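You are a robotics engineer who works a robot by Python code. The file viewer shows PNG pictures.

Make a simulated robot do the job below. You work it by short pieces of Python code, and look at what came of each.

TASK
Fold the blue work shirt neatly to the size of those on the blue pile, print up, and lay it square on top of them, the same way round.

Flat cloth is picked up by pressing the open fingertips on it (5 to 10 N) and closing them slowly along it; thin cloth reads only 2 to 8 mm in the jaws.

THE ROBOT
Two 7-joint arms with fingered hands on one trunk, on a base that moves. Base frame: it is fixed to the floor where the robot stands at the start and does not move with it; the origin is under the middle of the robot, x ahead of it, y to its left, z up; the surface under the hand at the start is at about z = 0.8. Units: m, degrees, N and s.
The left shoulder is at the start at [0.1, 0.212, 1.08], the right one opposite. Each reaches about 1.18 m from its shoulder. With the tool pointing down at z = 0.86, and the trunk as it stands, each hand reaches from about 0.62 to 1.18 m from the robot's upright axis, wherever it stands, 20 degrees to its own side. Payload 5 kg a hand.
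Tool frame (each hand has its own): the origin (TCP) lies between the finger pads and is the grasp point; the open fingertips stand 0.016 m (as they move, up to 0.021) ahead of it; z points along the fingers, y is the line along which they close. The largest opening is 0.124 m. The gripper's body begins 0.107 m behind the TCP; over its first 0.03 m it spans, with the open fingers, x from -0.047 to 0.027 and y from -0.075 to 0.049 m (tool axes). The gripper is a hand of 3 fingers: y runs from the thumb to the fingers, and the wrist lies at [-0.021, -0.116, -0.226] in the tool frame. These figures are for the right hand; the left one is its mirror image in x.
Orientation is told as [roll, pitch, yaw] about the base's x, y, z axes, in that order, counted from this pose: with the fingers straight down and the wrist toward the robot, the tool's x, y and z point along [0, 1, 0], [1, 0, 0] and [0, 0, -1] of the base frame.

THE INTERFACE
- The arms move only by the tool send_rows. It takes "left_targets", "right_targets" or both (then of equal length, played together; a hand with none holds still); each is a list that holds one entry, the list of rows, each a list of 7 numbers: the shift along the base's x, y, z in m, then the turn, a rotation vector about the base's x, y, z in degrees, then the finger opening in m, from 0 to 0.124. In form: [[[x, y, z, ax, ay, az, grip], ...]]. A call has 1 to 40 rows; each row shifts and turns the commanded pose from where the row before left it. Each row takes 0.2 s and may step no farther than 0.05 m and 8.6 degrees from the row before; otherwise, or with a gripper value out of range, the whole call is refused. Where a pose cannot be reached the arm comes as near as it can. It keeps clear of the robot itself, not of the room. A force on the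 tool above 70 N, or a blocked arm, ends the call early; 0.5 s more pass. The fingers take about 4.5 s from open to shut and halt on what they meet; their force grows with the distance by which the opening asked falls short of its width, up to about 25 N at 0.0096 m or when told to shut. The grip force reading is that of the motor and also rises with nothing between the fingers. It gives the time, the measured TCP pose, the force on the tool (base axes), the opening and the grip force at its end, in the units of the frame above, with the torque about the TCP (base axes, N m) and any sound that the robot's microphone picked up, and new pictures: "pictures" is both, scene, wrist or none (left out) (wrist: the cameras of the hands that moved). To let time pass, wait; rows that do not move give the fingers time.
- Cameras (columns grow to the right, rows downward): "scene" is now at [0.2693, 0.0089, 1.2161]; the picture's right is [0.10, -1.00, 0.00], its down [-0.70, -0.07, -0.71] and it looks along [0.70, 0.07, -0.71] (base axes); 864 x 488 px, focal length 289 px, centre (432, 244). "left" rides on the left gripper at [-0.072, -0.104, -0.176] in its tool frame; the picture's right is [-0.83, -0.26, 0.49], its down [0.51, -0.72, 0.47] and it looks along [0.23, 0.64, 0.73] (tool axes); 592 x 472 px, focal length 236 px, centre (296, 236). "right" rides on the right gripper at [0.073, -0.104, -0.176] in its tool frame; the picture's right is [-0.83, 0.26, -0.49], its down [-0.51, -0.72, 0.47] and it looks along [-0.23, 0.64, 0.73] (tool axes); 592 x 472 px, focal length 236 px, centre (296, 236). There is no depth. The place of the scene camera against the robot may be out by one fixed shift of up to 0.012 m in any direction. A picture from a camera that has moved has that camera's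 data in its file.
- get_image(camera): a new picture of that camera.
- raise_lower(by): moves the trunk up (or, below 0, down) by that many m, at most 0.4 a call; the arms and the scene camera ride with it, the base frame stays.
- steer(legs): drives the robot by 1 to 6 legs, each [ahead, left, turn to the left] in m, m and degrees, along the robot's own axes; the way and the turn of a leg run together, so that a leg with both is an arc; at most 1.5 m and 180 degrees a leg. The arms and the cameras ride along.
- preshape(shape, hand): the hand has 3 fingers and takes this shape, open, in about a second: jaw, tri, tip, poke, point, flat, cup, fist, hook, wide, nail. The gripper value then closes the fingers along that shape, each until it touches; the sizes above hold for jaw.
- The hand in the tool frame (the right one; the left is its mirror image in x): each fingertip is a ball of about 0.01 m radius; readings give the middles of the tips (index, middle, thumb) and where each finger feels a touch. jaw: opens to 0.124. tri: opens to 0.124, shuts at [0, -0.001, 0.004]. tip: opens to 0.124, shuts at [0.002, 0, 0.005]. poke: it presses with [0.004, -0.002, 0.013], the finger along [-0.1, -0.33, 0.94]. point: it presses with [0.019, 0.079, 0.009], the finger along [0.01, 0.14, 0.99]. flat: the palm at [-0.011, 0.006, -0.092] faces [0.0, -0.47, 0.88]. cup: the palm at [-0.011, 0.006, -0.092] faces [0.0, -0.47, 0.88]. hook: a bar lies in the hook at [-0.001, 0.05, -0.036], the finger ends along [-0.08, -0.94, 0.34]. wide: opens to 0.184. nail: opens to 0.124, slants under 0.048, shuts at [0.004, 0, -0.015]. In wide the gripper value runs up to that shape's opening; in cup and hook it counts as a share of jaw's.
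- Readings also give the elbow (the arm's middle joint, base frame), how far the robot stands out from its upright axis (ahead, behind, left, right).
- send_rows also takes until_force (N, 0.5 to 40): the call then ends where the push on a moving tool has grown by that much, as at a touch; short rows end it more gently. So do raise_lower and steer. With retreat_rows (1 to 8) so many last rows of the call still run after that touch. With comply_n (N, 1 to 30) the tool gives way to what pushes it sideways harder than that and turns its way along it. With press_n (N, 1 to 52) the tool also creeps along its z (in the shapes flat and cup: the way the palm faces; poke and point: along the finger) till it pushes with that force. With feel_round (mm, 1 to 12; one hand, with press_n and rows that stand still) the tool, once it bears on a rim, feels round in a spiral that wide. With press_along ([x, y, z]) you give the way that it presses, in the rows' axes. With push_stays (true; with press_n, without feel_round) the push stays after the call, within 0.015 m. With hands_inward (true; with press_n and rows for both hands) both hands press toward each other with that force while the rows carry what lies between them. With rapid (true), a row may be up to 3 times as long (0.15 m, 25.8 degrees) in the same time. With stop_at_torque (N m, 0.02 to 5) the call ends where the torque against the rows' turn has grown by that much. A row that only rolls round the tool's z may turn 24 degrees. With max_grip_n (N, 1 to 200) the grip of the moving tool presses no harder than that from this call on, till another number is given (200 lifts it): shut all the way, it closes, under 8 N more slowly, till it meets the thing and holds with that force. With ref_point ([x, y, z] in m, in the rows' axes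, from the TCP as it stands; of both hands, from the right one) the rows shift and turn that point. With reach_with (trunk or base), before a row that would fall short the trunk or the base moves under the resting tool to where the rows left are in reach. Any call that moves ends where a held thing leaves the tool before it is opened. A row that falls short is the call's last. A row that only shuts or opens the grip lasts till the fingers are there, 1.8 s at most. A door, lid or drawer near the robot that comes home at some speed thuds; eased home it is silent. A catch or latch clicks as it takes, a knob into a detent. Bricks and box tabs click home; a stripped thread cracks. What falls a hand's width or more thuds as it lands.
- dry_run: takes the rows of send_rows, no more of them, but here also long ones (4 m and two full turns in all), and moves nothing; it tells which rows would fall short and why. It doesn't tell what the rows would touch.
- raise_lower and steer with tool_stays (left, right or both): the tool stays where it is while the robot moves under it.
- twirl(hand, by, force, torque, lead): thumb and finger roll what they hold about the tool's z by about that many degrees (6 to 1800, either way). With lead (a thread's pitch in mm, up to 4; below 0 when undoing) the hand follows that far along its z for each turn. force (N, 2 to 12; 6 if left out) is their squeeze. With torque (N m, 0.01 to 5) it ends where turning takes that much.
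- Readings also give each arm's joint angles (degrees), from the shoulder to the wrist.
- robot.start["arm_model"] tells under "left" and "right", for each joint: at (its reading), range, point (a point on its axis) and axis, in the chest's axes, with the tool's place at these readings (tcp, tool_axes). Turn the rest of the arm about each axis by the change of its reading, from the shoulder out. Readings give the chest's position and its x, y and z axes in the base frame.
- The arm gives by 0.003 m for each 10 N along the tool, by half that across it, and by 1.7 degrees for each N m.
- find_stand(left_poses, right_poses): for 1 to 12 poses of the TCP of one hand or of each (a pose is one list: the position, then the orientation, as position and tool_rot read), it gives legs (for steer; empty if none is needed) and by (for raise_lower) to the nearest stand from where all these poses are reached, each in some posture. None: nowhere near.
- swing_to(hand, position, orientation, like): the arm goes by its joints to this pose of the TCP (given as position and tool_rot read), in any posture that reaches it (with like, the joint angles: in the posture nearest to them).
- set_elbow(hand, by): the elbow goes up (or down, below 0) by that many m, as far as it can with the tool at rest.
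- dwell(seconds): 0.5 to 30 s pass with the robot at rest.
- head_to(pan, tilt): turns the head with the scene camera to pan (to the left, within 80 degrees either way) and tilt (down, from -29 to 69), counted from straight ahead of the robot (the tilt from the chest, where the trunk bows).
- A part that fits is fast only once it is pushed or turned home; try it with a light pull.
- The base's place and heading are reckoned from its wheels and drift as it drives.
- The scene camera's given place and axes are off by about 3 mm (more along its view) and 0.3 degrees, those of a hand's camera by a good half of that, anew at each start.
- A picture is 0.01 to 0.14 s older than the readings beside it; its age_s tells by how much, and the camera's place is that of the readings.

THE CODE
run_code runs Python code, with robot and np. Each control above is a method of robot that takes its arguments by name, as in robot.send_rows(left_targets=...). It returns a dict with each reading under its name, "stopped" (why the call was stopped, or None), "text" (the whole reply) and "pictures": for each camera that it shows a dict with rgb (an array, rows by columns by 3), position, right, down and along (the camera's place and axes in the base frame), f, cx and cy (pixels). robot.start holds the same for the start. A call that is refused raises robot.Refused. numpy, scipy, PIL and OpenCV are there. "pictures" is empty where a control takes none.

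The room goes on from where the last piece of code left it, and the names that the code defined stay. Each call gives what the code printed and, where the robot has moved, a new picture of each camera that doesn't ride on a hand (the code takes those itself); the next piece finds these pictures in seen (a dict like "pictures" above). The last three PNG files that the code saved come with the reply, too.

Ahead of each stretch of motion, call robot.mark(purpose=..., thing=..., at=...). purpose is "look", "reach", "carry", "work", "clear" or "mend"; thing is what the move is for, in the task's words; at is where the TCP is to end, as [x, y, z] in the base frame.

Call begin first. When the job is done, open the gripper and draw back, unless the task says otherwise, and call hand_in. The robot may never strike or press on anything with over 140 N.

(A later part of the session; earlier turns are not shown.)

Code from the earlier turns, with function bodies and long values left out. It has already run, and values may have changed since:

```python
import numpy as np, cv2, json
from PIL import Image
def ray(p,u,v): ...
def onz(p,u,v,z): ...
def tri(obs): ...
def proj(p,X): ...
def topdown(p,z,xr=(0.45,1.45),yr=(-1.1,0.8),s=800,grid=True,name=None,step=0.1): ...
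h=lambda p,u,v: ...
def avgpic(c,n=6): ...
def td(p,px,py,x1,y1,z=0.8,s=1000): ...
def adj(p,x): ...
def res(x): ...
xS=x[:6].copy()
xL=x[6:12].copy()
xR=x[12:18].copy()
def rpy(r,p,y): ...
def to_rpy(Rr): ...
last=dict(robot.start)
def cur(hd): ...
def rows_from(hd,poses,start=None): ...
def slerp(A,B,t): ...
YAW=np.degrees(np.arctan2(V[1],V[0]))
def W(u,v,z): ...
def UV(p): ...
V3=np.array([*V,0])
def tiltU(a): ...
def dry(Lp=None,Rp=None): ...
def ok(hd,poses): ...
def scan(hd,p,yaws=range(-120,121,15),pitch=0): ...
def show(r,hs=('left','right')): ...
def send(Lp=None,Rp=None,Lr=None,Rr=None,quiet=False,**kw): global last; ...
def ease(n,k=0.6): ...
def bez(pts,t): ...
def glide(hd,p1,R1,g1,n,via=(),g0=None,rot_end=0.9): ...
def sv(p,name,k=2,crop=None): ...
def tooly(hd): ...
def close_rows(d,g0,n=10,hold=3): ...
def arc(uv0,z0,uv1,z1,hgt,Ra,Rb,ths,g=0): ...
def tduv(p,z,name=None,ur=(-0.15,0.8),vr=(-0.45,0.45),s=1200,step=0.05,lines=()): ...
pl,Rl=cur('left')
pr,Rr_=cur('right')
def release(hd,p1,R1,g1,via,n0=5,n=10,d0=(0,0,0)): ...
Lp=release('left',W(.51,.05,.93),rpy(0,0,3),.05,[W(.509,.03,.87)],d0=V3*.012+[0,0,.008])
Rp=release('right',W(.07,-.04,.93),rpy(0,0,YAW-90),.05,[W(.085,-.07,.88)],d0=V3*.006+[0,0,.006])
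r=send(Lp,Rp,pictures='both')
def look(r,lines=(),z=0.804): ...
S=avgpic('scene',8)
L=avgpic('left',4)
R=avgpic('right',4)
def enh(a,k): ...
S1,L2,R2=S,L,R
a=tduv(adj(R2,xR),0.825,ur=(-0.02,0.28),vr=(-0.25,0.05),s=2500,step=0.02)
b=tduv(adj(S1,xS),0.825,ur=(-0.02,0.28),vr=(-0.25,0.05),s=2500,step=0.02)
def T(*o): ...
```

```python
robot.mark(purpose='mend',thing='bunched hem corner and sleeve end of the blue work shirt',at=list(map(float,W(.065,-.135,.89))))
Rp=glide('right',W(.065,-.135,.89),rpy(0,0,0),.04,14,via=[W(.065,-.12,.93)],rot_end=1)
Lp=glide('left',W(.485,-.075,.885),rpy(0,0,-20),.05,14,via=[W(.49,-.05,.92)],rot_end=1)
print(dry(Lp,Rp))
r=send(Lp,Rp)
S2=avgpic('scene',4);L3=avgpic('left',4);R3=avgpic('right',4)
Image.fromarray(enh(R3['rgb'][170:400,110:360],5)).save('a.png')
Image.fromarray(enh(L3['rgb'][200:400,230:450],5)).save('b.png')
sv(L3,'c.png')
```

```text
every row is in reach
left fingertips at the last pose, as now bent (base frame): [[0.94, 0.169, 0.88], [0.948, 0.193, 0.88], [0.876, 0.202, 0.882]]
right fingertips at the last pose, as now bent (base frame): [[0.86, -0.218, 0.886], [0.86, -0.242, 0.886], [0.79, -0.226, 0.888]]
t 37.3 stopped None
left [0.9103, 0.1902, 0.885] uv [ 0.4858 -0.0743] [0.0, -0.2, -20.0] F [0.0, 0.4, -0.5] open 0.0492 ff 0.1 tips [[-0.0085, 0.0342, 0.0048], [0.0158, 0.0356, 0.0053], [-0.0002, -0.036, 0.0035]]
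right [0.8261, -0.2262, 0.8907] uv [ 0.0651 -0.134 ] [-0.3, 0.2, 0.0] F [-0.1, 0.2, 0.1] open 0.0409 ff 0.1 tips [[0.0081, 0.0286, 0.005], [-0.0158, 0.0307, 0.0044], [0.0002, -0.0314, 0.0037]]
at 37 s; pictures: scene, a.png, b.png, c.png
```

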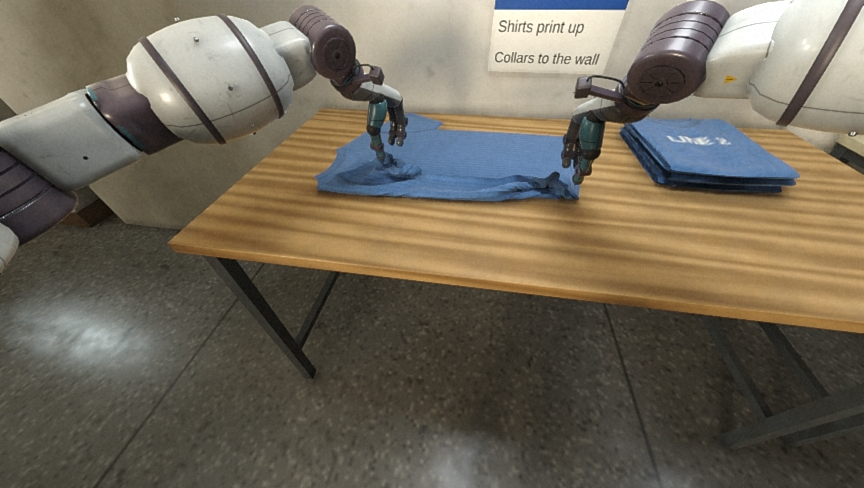

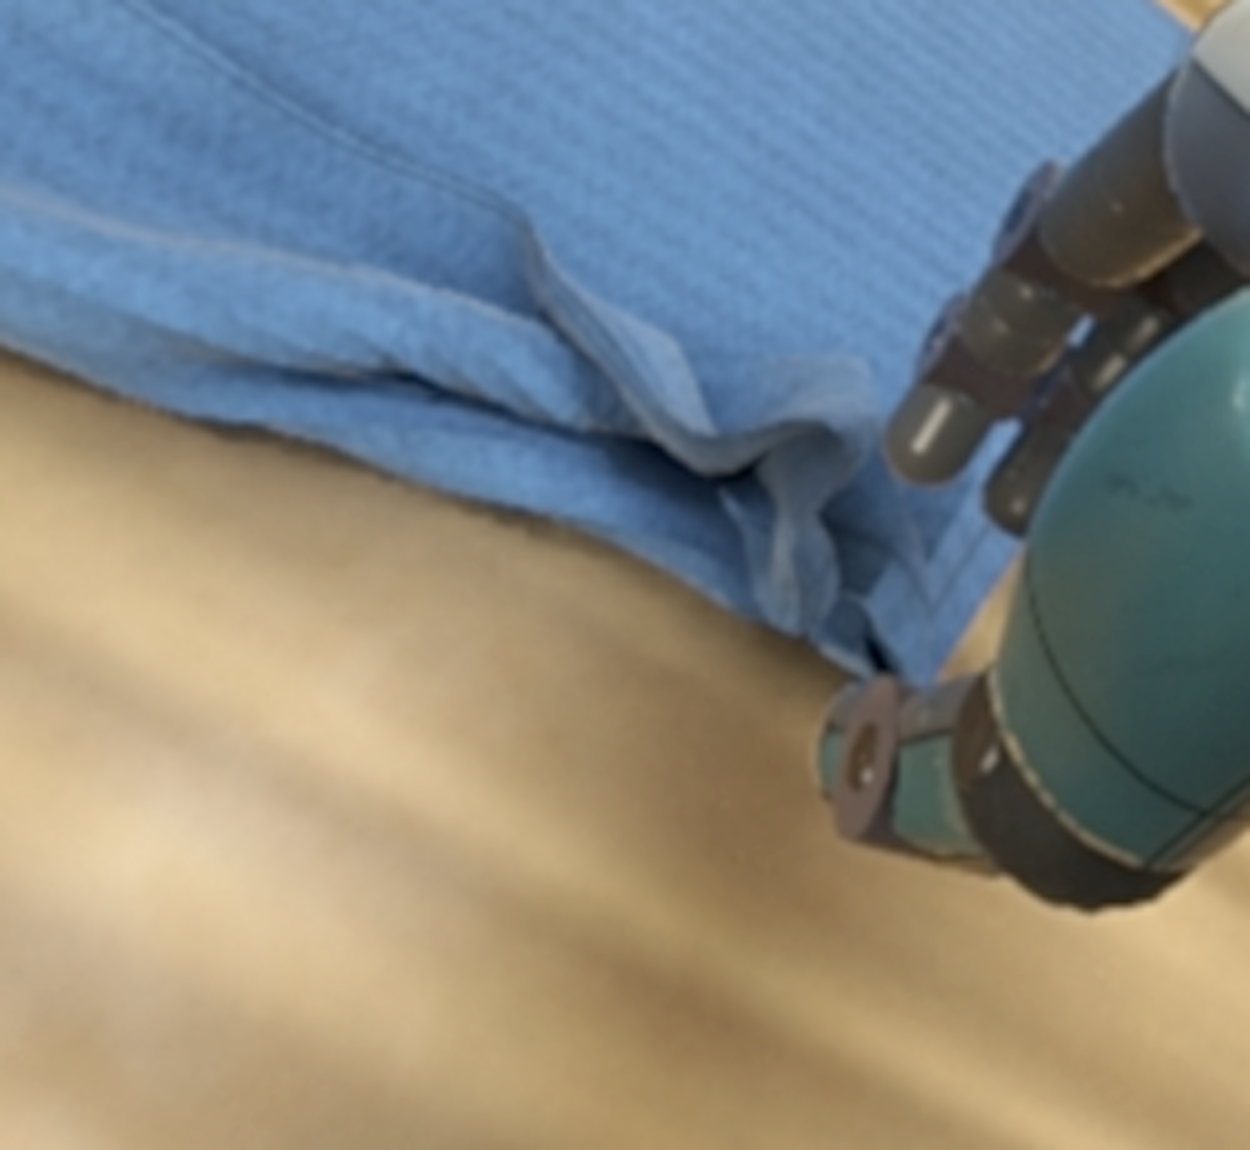

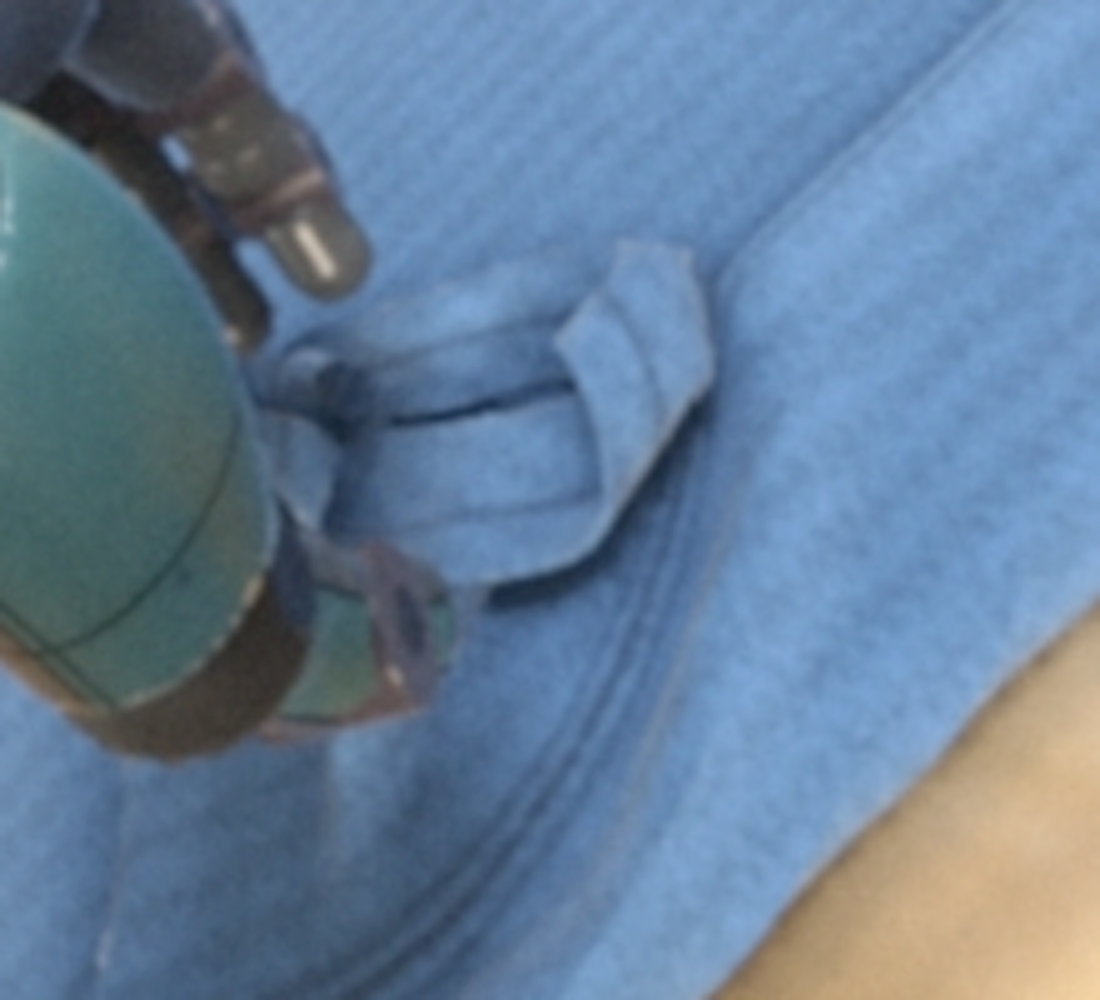

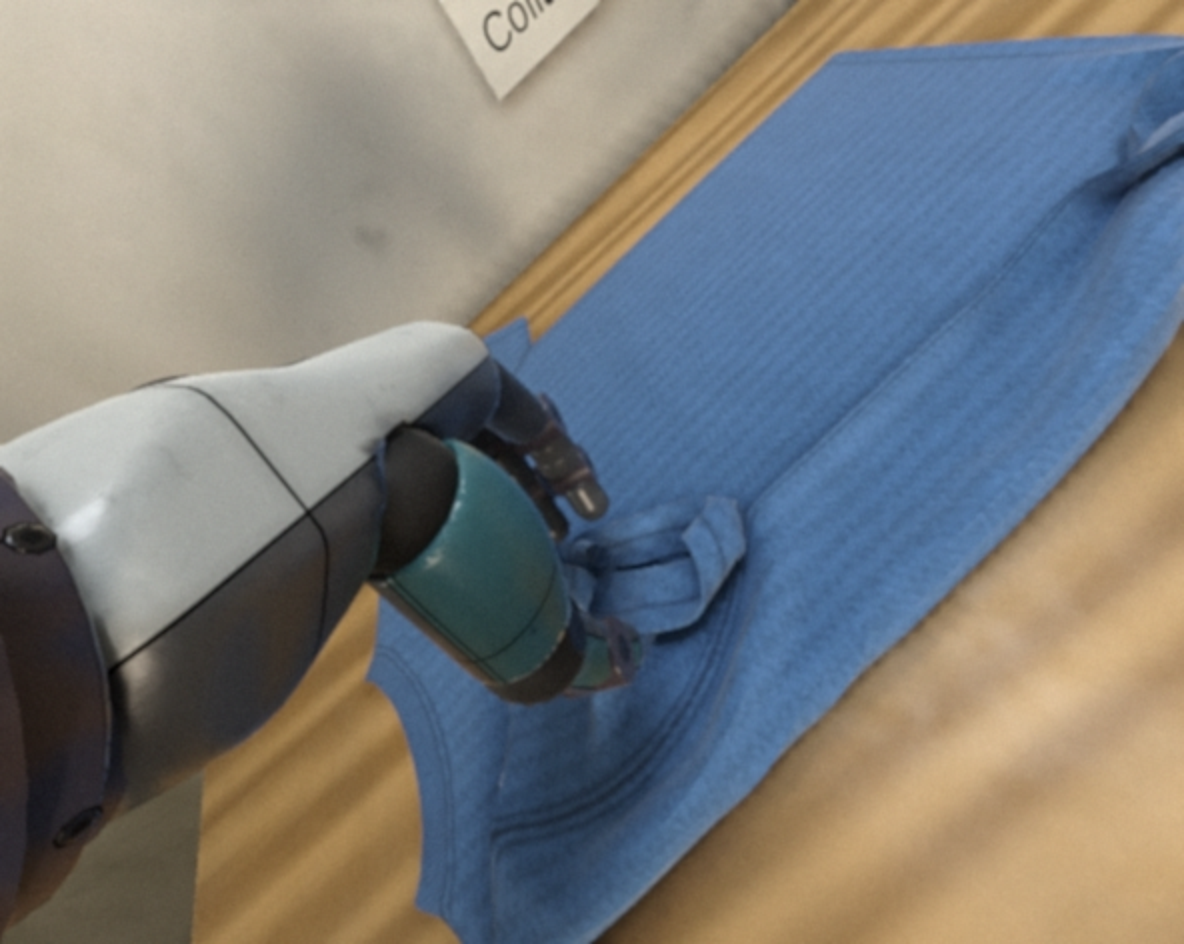

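```python
Sa2=adj(S1,xS); Ra3=adj(R3,xR); Ra2=adj(R2,xR); La3=adj(L3,xL); La2=adj(L2,xL)
r3=lambda x,y:(Ra3,110+x/5,170+y/5)
s1=lambda x,y:(Sa2,450+x/11,150+y/11)
r2=lambda x,y:(Ra2,170+x/5,260+y/5)
print('bright',T(r3(725,490),s1(1070,440)))
print('lump bottom',T(r3(800,635),s1(1230,515)))
print('ridge top',T(r3(850,365),s1(1165,245)))
print('pleat edge top',T(r3(820,425),s1(1170,275)))
print('seam low',T(r3(710,470),s1(1040,420)))
print('seam kink',T(r3(525,220),s1(750,282)),T(r3(525,220),r2(375,815)))
print('hem fold',T(r3(925,680),s1(1410,540)))
l3=lambda x,y:(La3,230+x/5,200+y/5)
l2=lambda x,y:(La2,260+x/5,320+y/5)
print('sleeve kink',T(l3(555,340),l2(915,485)))
print('sleeve tip',T(l3(318,530),l2(510,460)))
print('sleeve corner',T(l3(692,248),l2(1135,430)),T(l3(712,380),l2(1120,665)))
print('lip',T(l3(600,497),l2(940,695)), UV(onz(*l3(520,580),.812)),UV(onz(*l3(590,550),.815)))
Image.fromarray(enh(R3['rgb'][230:320,230:310],14)).save('a.png')
Image.fromarray(enh(S2['rgb'][165:205,525:585],22)).save('b.png')
```

```text
bright (array([ 0.097, -0.097]), np.float64(0.817), [0.0011, 0.0011])
lump bottom (array([ 0.066, -0.119]), np.float64(0.816), [0.002, 0.002])
ridge top (array([ 0.087, -0.073]), np.float64(0.852), [0.0023, 0.0023])
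pleat edge top (array([ 0.09 , -0.095]), np.float64(0.857), [0.001, 0.001])
seam low (array([ 0.104, -0.097]), np.float64(0.821), [0.0017, 0.0017])
seam kink (array([ 0.169, -0.078]), np.float64(0.838), [0.0001, 0.0001]) (array([ 0.171, -0.071]), np.float64(0.828), [0.001, 0.001])
hem fold (array([ 0.026, -0.107]), np.float64(0.805), [0.0001, 0.0001])
sleeve kink (array([ 0.444, -0.062]), np.float64(0.833), [0.0001, 0.0001])
sleeve tip (array([ 0.514, -0.048]), np.float64(0.821), [0.0004, 0.0004])
sleeve corner (array([ 0.408, -0.061]), np.float64(0.82), [0.0007, 0.0007]) (array([ 0.427, -0.088]), np.float64(0.822), [0.0005, 0.0005])
lip (array([ 0.457, -0.089]), np.float64(0.819), [0.0028, 0.0028]) [ 0.4853 -0.0864] [ 0.4692 -0.0934]
at 37 s; pictures: a.png, b.png
```

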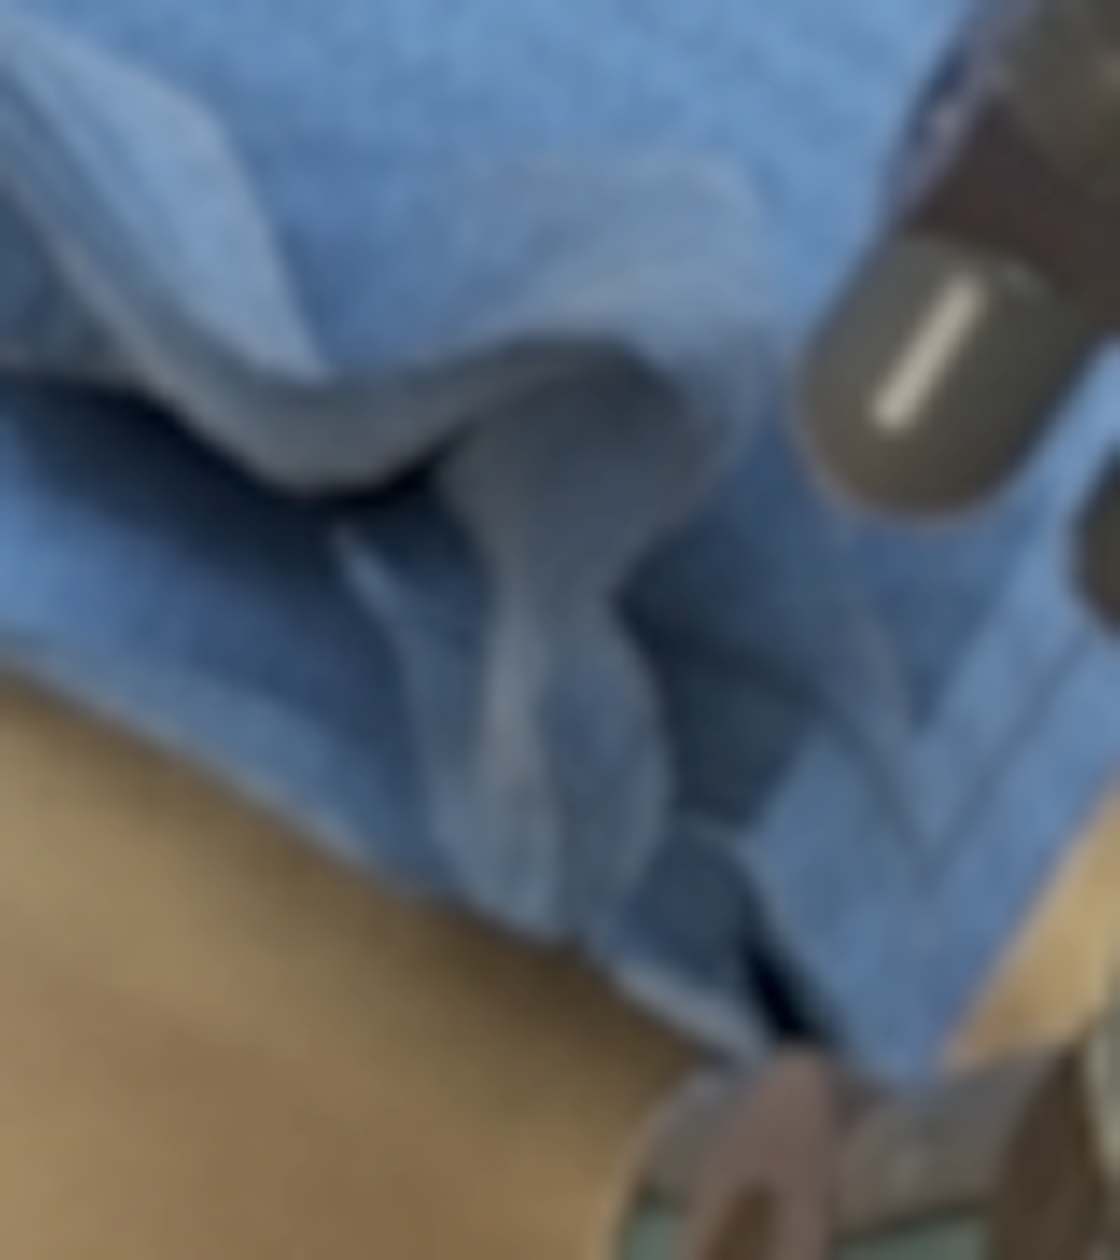

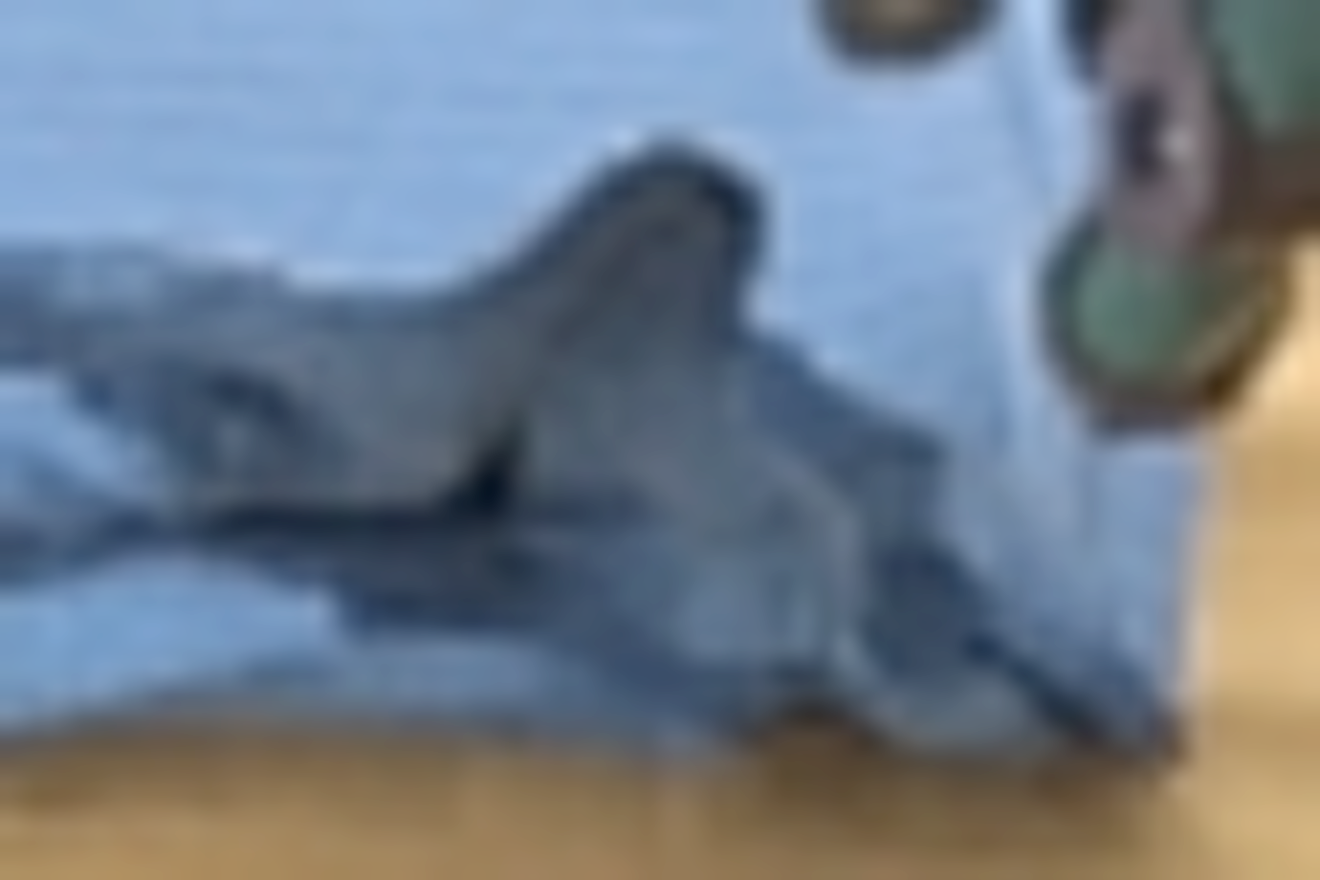

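```python
tR=W(.069,-.111,.824); tL=W(.452,-.102,.823)
robot.mark(purpose='mend',thing='take the near hem corner of the blue work shirt and steady its sleeve',at=list(map(float,tR)))
Rp=glide('right',tR,rpy(0,0,-35),.027,10,via=[tR+[0,0,.05]],rot_end=.6)
Lp=glide('left',tL,rpy(0,0,-20),.05,10,via=[tL+[0,0,.045]])
print(dry(Lp,Rp))
r=send(Lp,Rp,pictures='both')
R4=avgpic('right',3); S3=avgpic('scene',3)
Image.fromarray(enh(R4['rgb'][200:380,170:360],6)).save('a.png')
Image.fromarray(enh(S3['rgb'][155:215,505:600],15)).save('b.png')
Image.fromarray(enh(r['pictures']['left']['rgb'][200:400,230:450],4)).save('c.png')
```

```text
every row is in reach
left fingertips at the last pose, as now bent (base frame): [[0.91, 0.137, 0.818], [0.919, 0.161, 0.818], [0.846, 0.17, 0.82]]
right fingertips at the last pose, as now bent (base frame): [[0.878, -0.234, 0.819], [0.865, -0.254, 0.819], [0.824, -0.206, 0.821]]
t 39.8 stopped None
left [0.8805, 0.158, 0.8228] uv [ 0.4519 -0.1021] [0.1, -0.2, -20.0] F [0.2, 0.0, 0.1] open 0.0492 ff 0.0 tips [[-0.0085, 0.0342, 0.0048], [0.0158, 0.0356, 0.0053], [-0.0002, -0.036, 0.0035]]
right [0.8487, -0.2241, 0.8239] uv [ 0.0686 -0.1115] [0.2, -0.3, -35.0] F [-0.3, 0.0, 0.9] open 0.0281 ff 0.0 tips [[0.0091, 0.0225, 0.0059], [-0.0159, 0.0226, 0.0045], [0.0001, -0.0242, 0.0036]]
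at 40 s; pictures: scene, a.png, b.png, c.png
```

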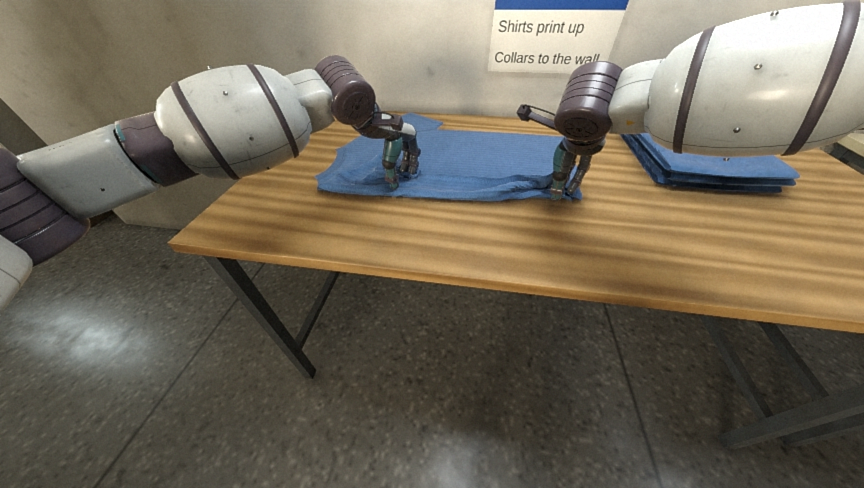

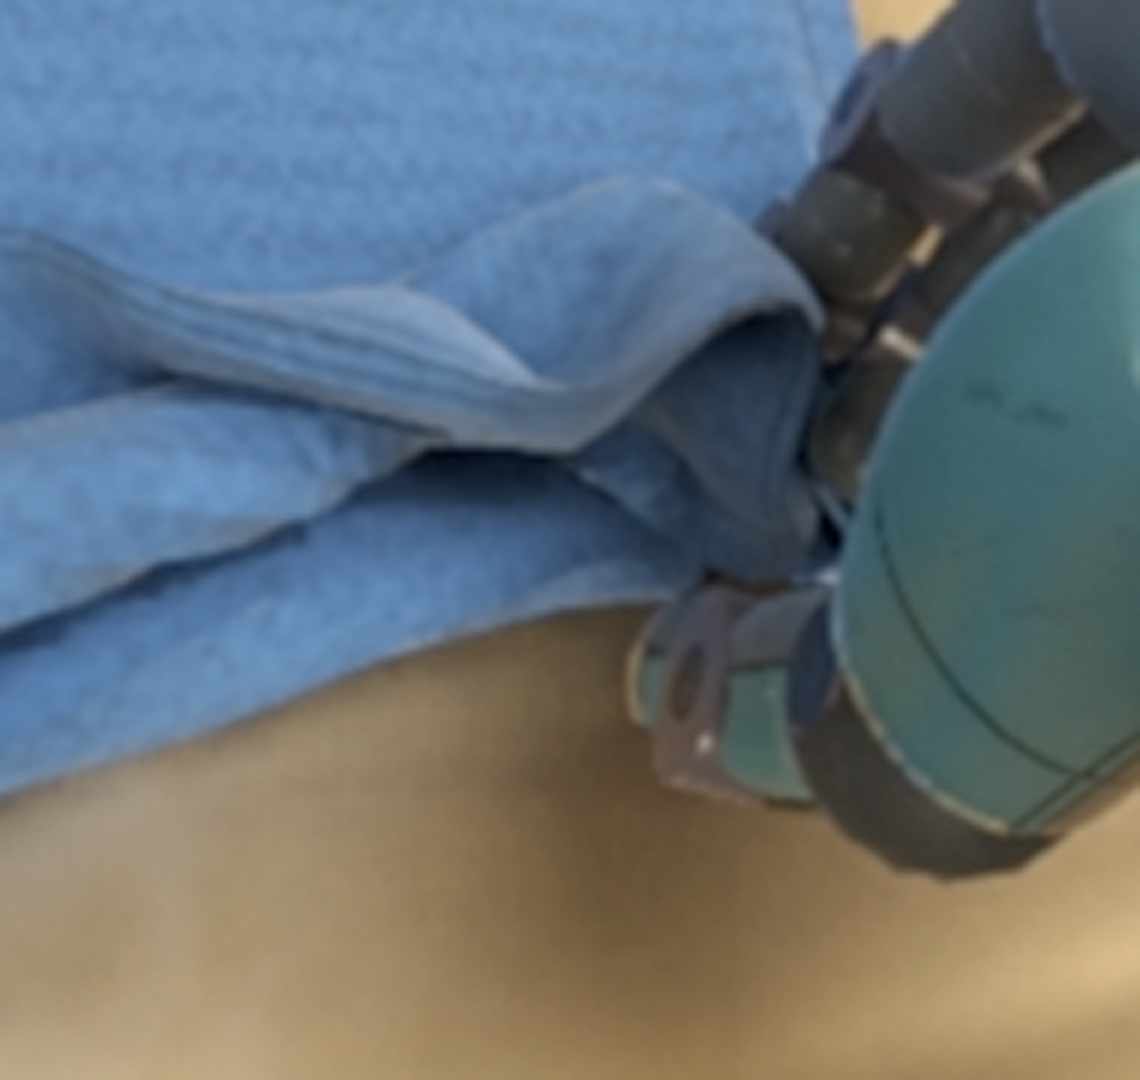

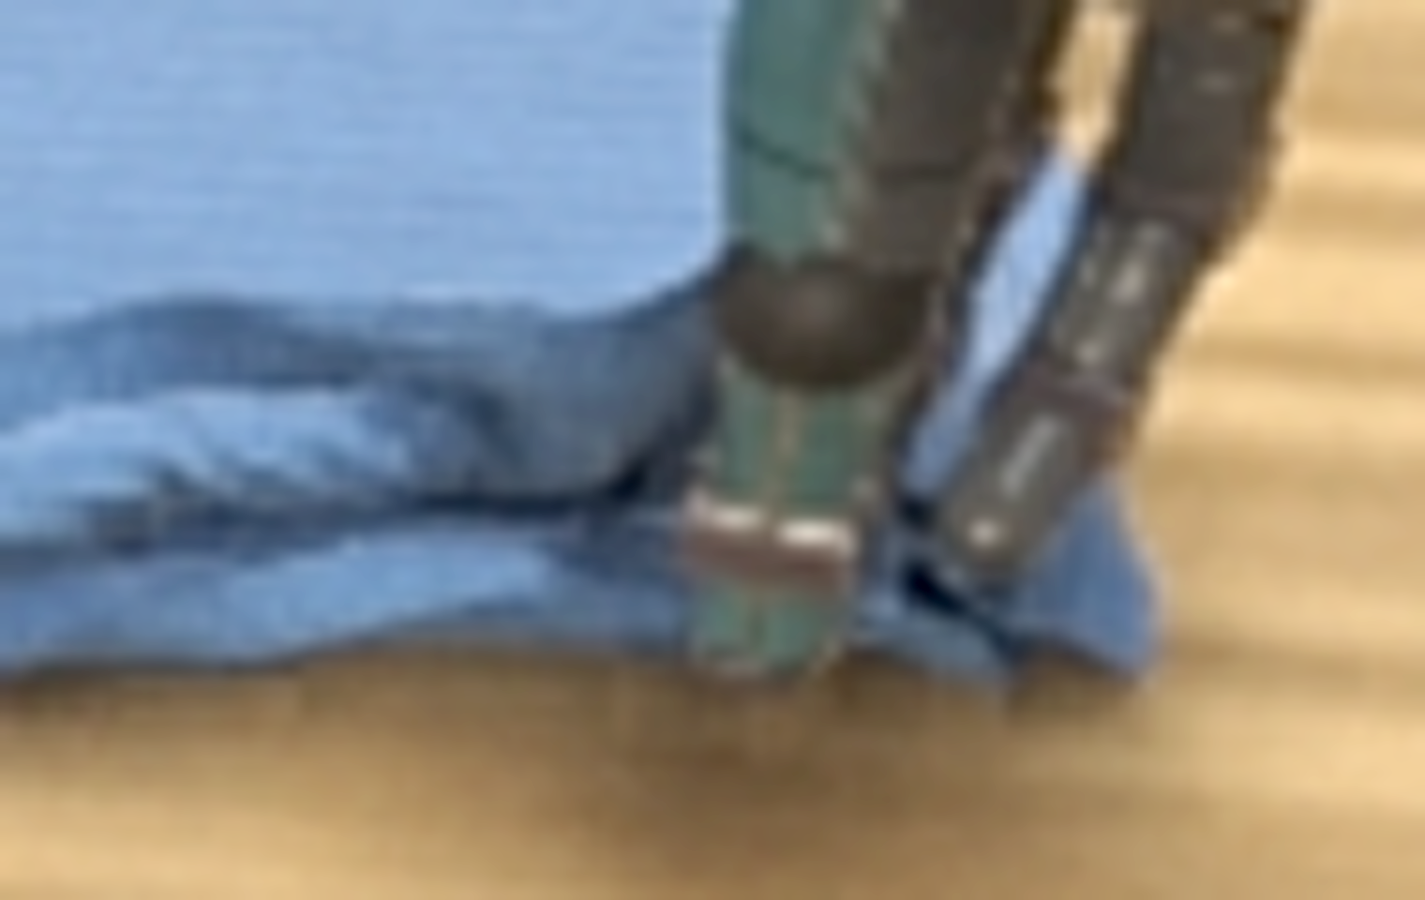

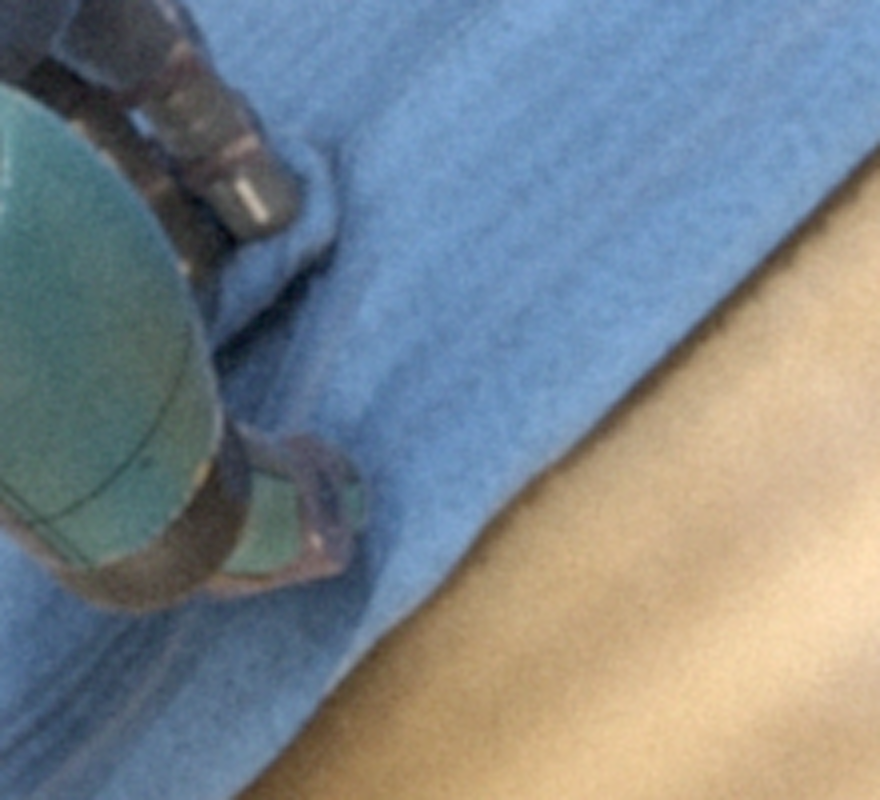

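```python
r=send(Lr=[[0,0,-.001,0,0,0,.05]]*4+[[0,0,0,0,0,0,.05]]*5,Rr=[[0,0,0,0,0,0,g_] for g_ in (.022,.017,.012,0,0,0,0,0,0)])
if r['right_finger_force']>15:
    Rp=glide('right',W(.035,-.135,.885),rpy(0,0,-20),0,9,via=[W(.062,-.12,.86)],rot_end=1)
    r=send(Rp=Rp,pictures='both')
R4=avgpic('right',3); S3=avgpic('scene',3)
Image.fromarray(enh(R4['rgb'][150:400,100:380],4)).save('a.png')
Image.fromarray(enh(S3['rgb'][140:220,440:610],9)).save('b.png')
```

```text
t 42.1 stopped None
left [0.8802, 0.1581, 0.8189] uv [ 0.4519 -0.1024] [0.1, -0.2, -20.0] F [-0.1, 0.1, 0.8] open 0.0505 ff 0.0 tips [[-0.0078, 0.0342, 0.0047], [0.0158, 0.0356, 0.0053], [-0.0002, -0.036, 0.0035]]
right [0.8486, -0.2241, 0.8239] uv [ 0.0686 -0.1116] [0.2, -0.3, -35.0] F [0.0, 0.3, 0.7] open 0.0 ff 24.7 tips [[0.0072, 0.0052, 0.0051], [-0.0144, 0.0016, 0.004], [-0.0014, -0.013, 0.0049]]
t 44.7 stopped None
right [0.8237, -0.2563, 0.8846] uv [ 0.0349 -0.1346] [-0.1, 0.2, -20.0] F [-0.4, 0.1, 0.1] open 0.0 ff 25.1 tips [[0.0074, 0.0052, 0.0049], [-0.0145, -0.0012, 0.0035], [-0.0006, -0.0128, 0.0053]]
at 45 s; pictures: scene, a.png, b.png
```

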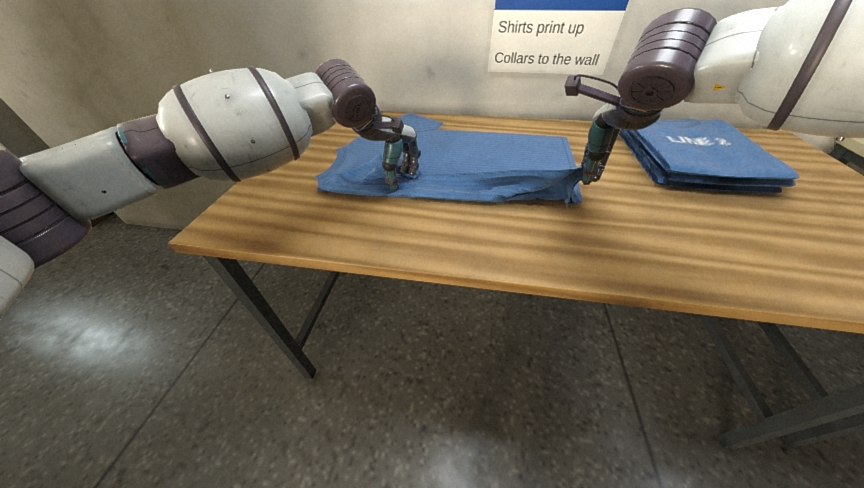

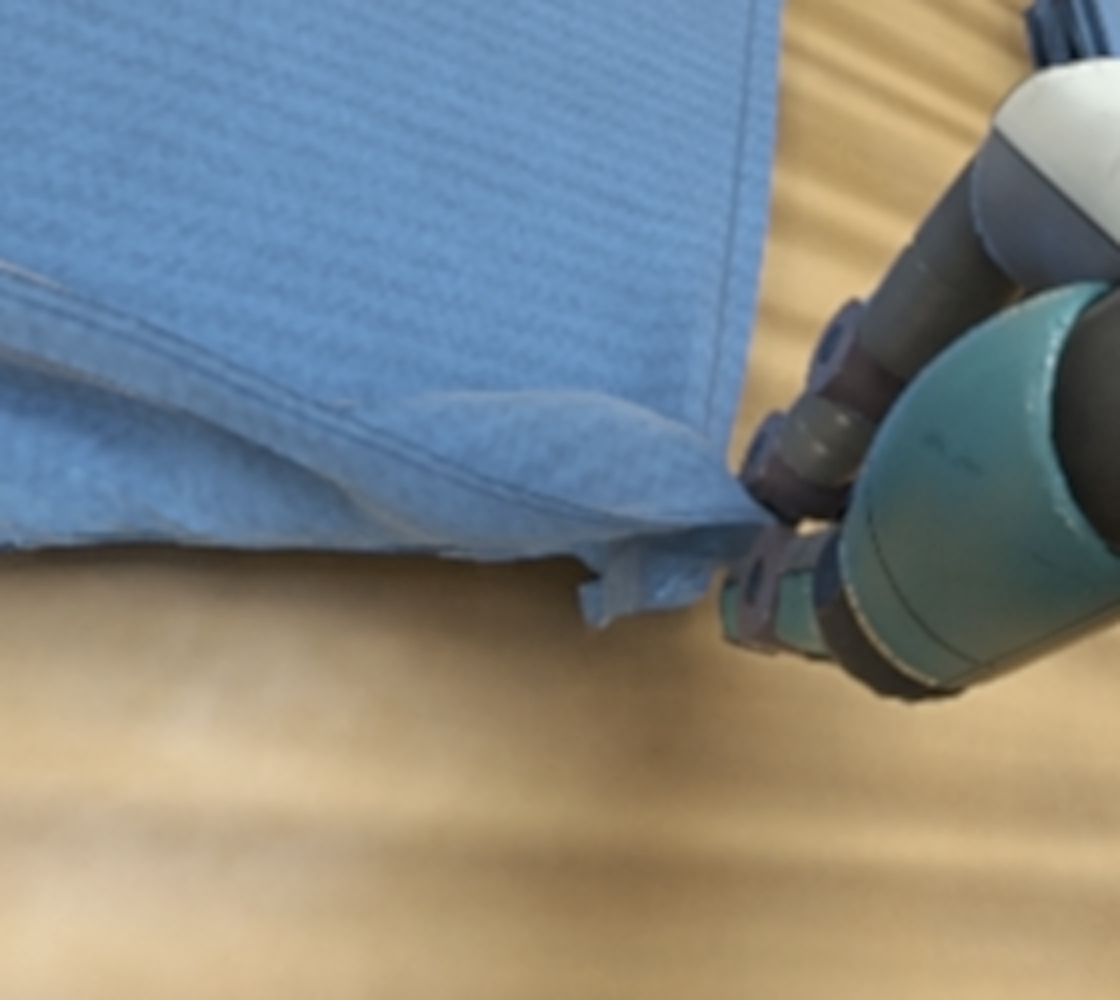

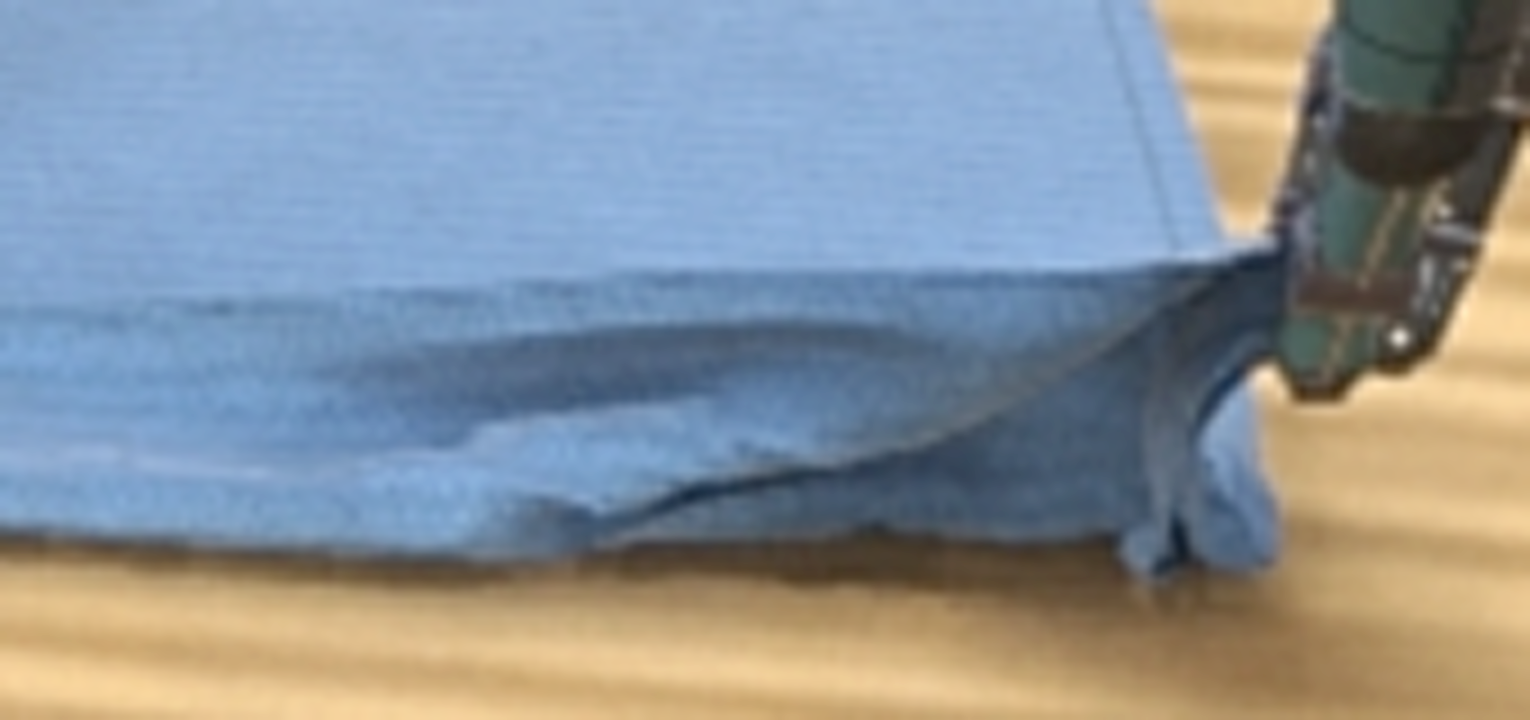

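```python
Rp=glide('right',W(.036,-.19,.897),rpy(0,-8,-10),0,7,via=[W(.034,-.155,.915)],rot_end=1)
r=send(Rp=Rp,Lr=[[0,0,-.001,0,0,0,.05]]*2+[[0,0,0,0,0,0,.05]]*5,pictures='both')
R4=avgpic('right',3); S3=avgpic('scene',3)
Image.fromarray(enh(R4['rgb'][130:400,50:380],4)).save('a.png')
Image.fromarray(enh(S3['rgb'][140:230,430:630],8)).save('b.png')
tduv(adj(S3,xS),0.804,'t.png',lines=(-.158,))
```

```text
t 47.5 stopped None
left [0.8804, 0.1578, 0.817] uv [ 0.4517 -0.1022] [0.1, -0.3, -20.0] F [0.1, 0.5, 1.8] open 0.0521 ff 1.0 tips [[-0.008, 0.0345, 0.0049], [0.0168, 0.0353, 0.004], [-0.0002, -0.036, 0.0035]]
right [0.7692, -0.2517, 0.8966] uv [ 0.0364 -0.1893] [0.2, -7.8, -10.1] F [0.2, 0.2, 0.1] open 0.0 ff 25.6 tips [[0.0074, 0.0052, 0.0049], [-0.0145, -0.0012, 0.0035], [-0.0006, -0.0128, 0.0053]]
at 48 s; pictures: scene, a.png, b.png, t.png
```

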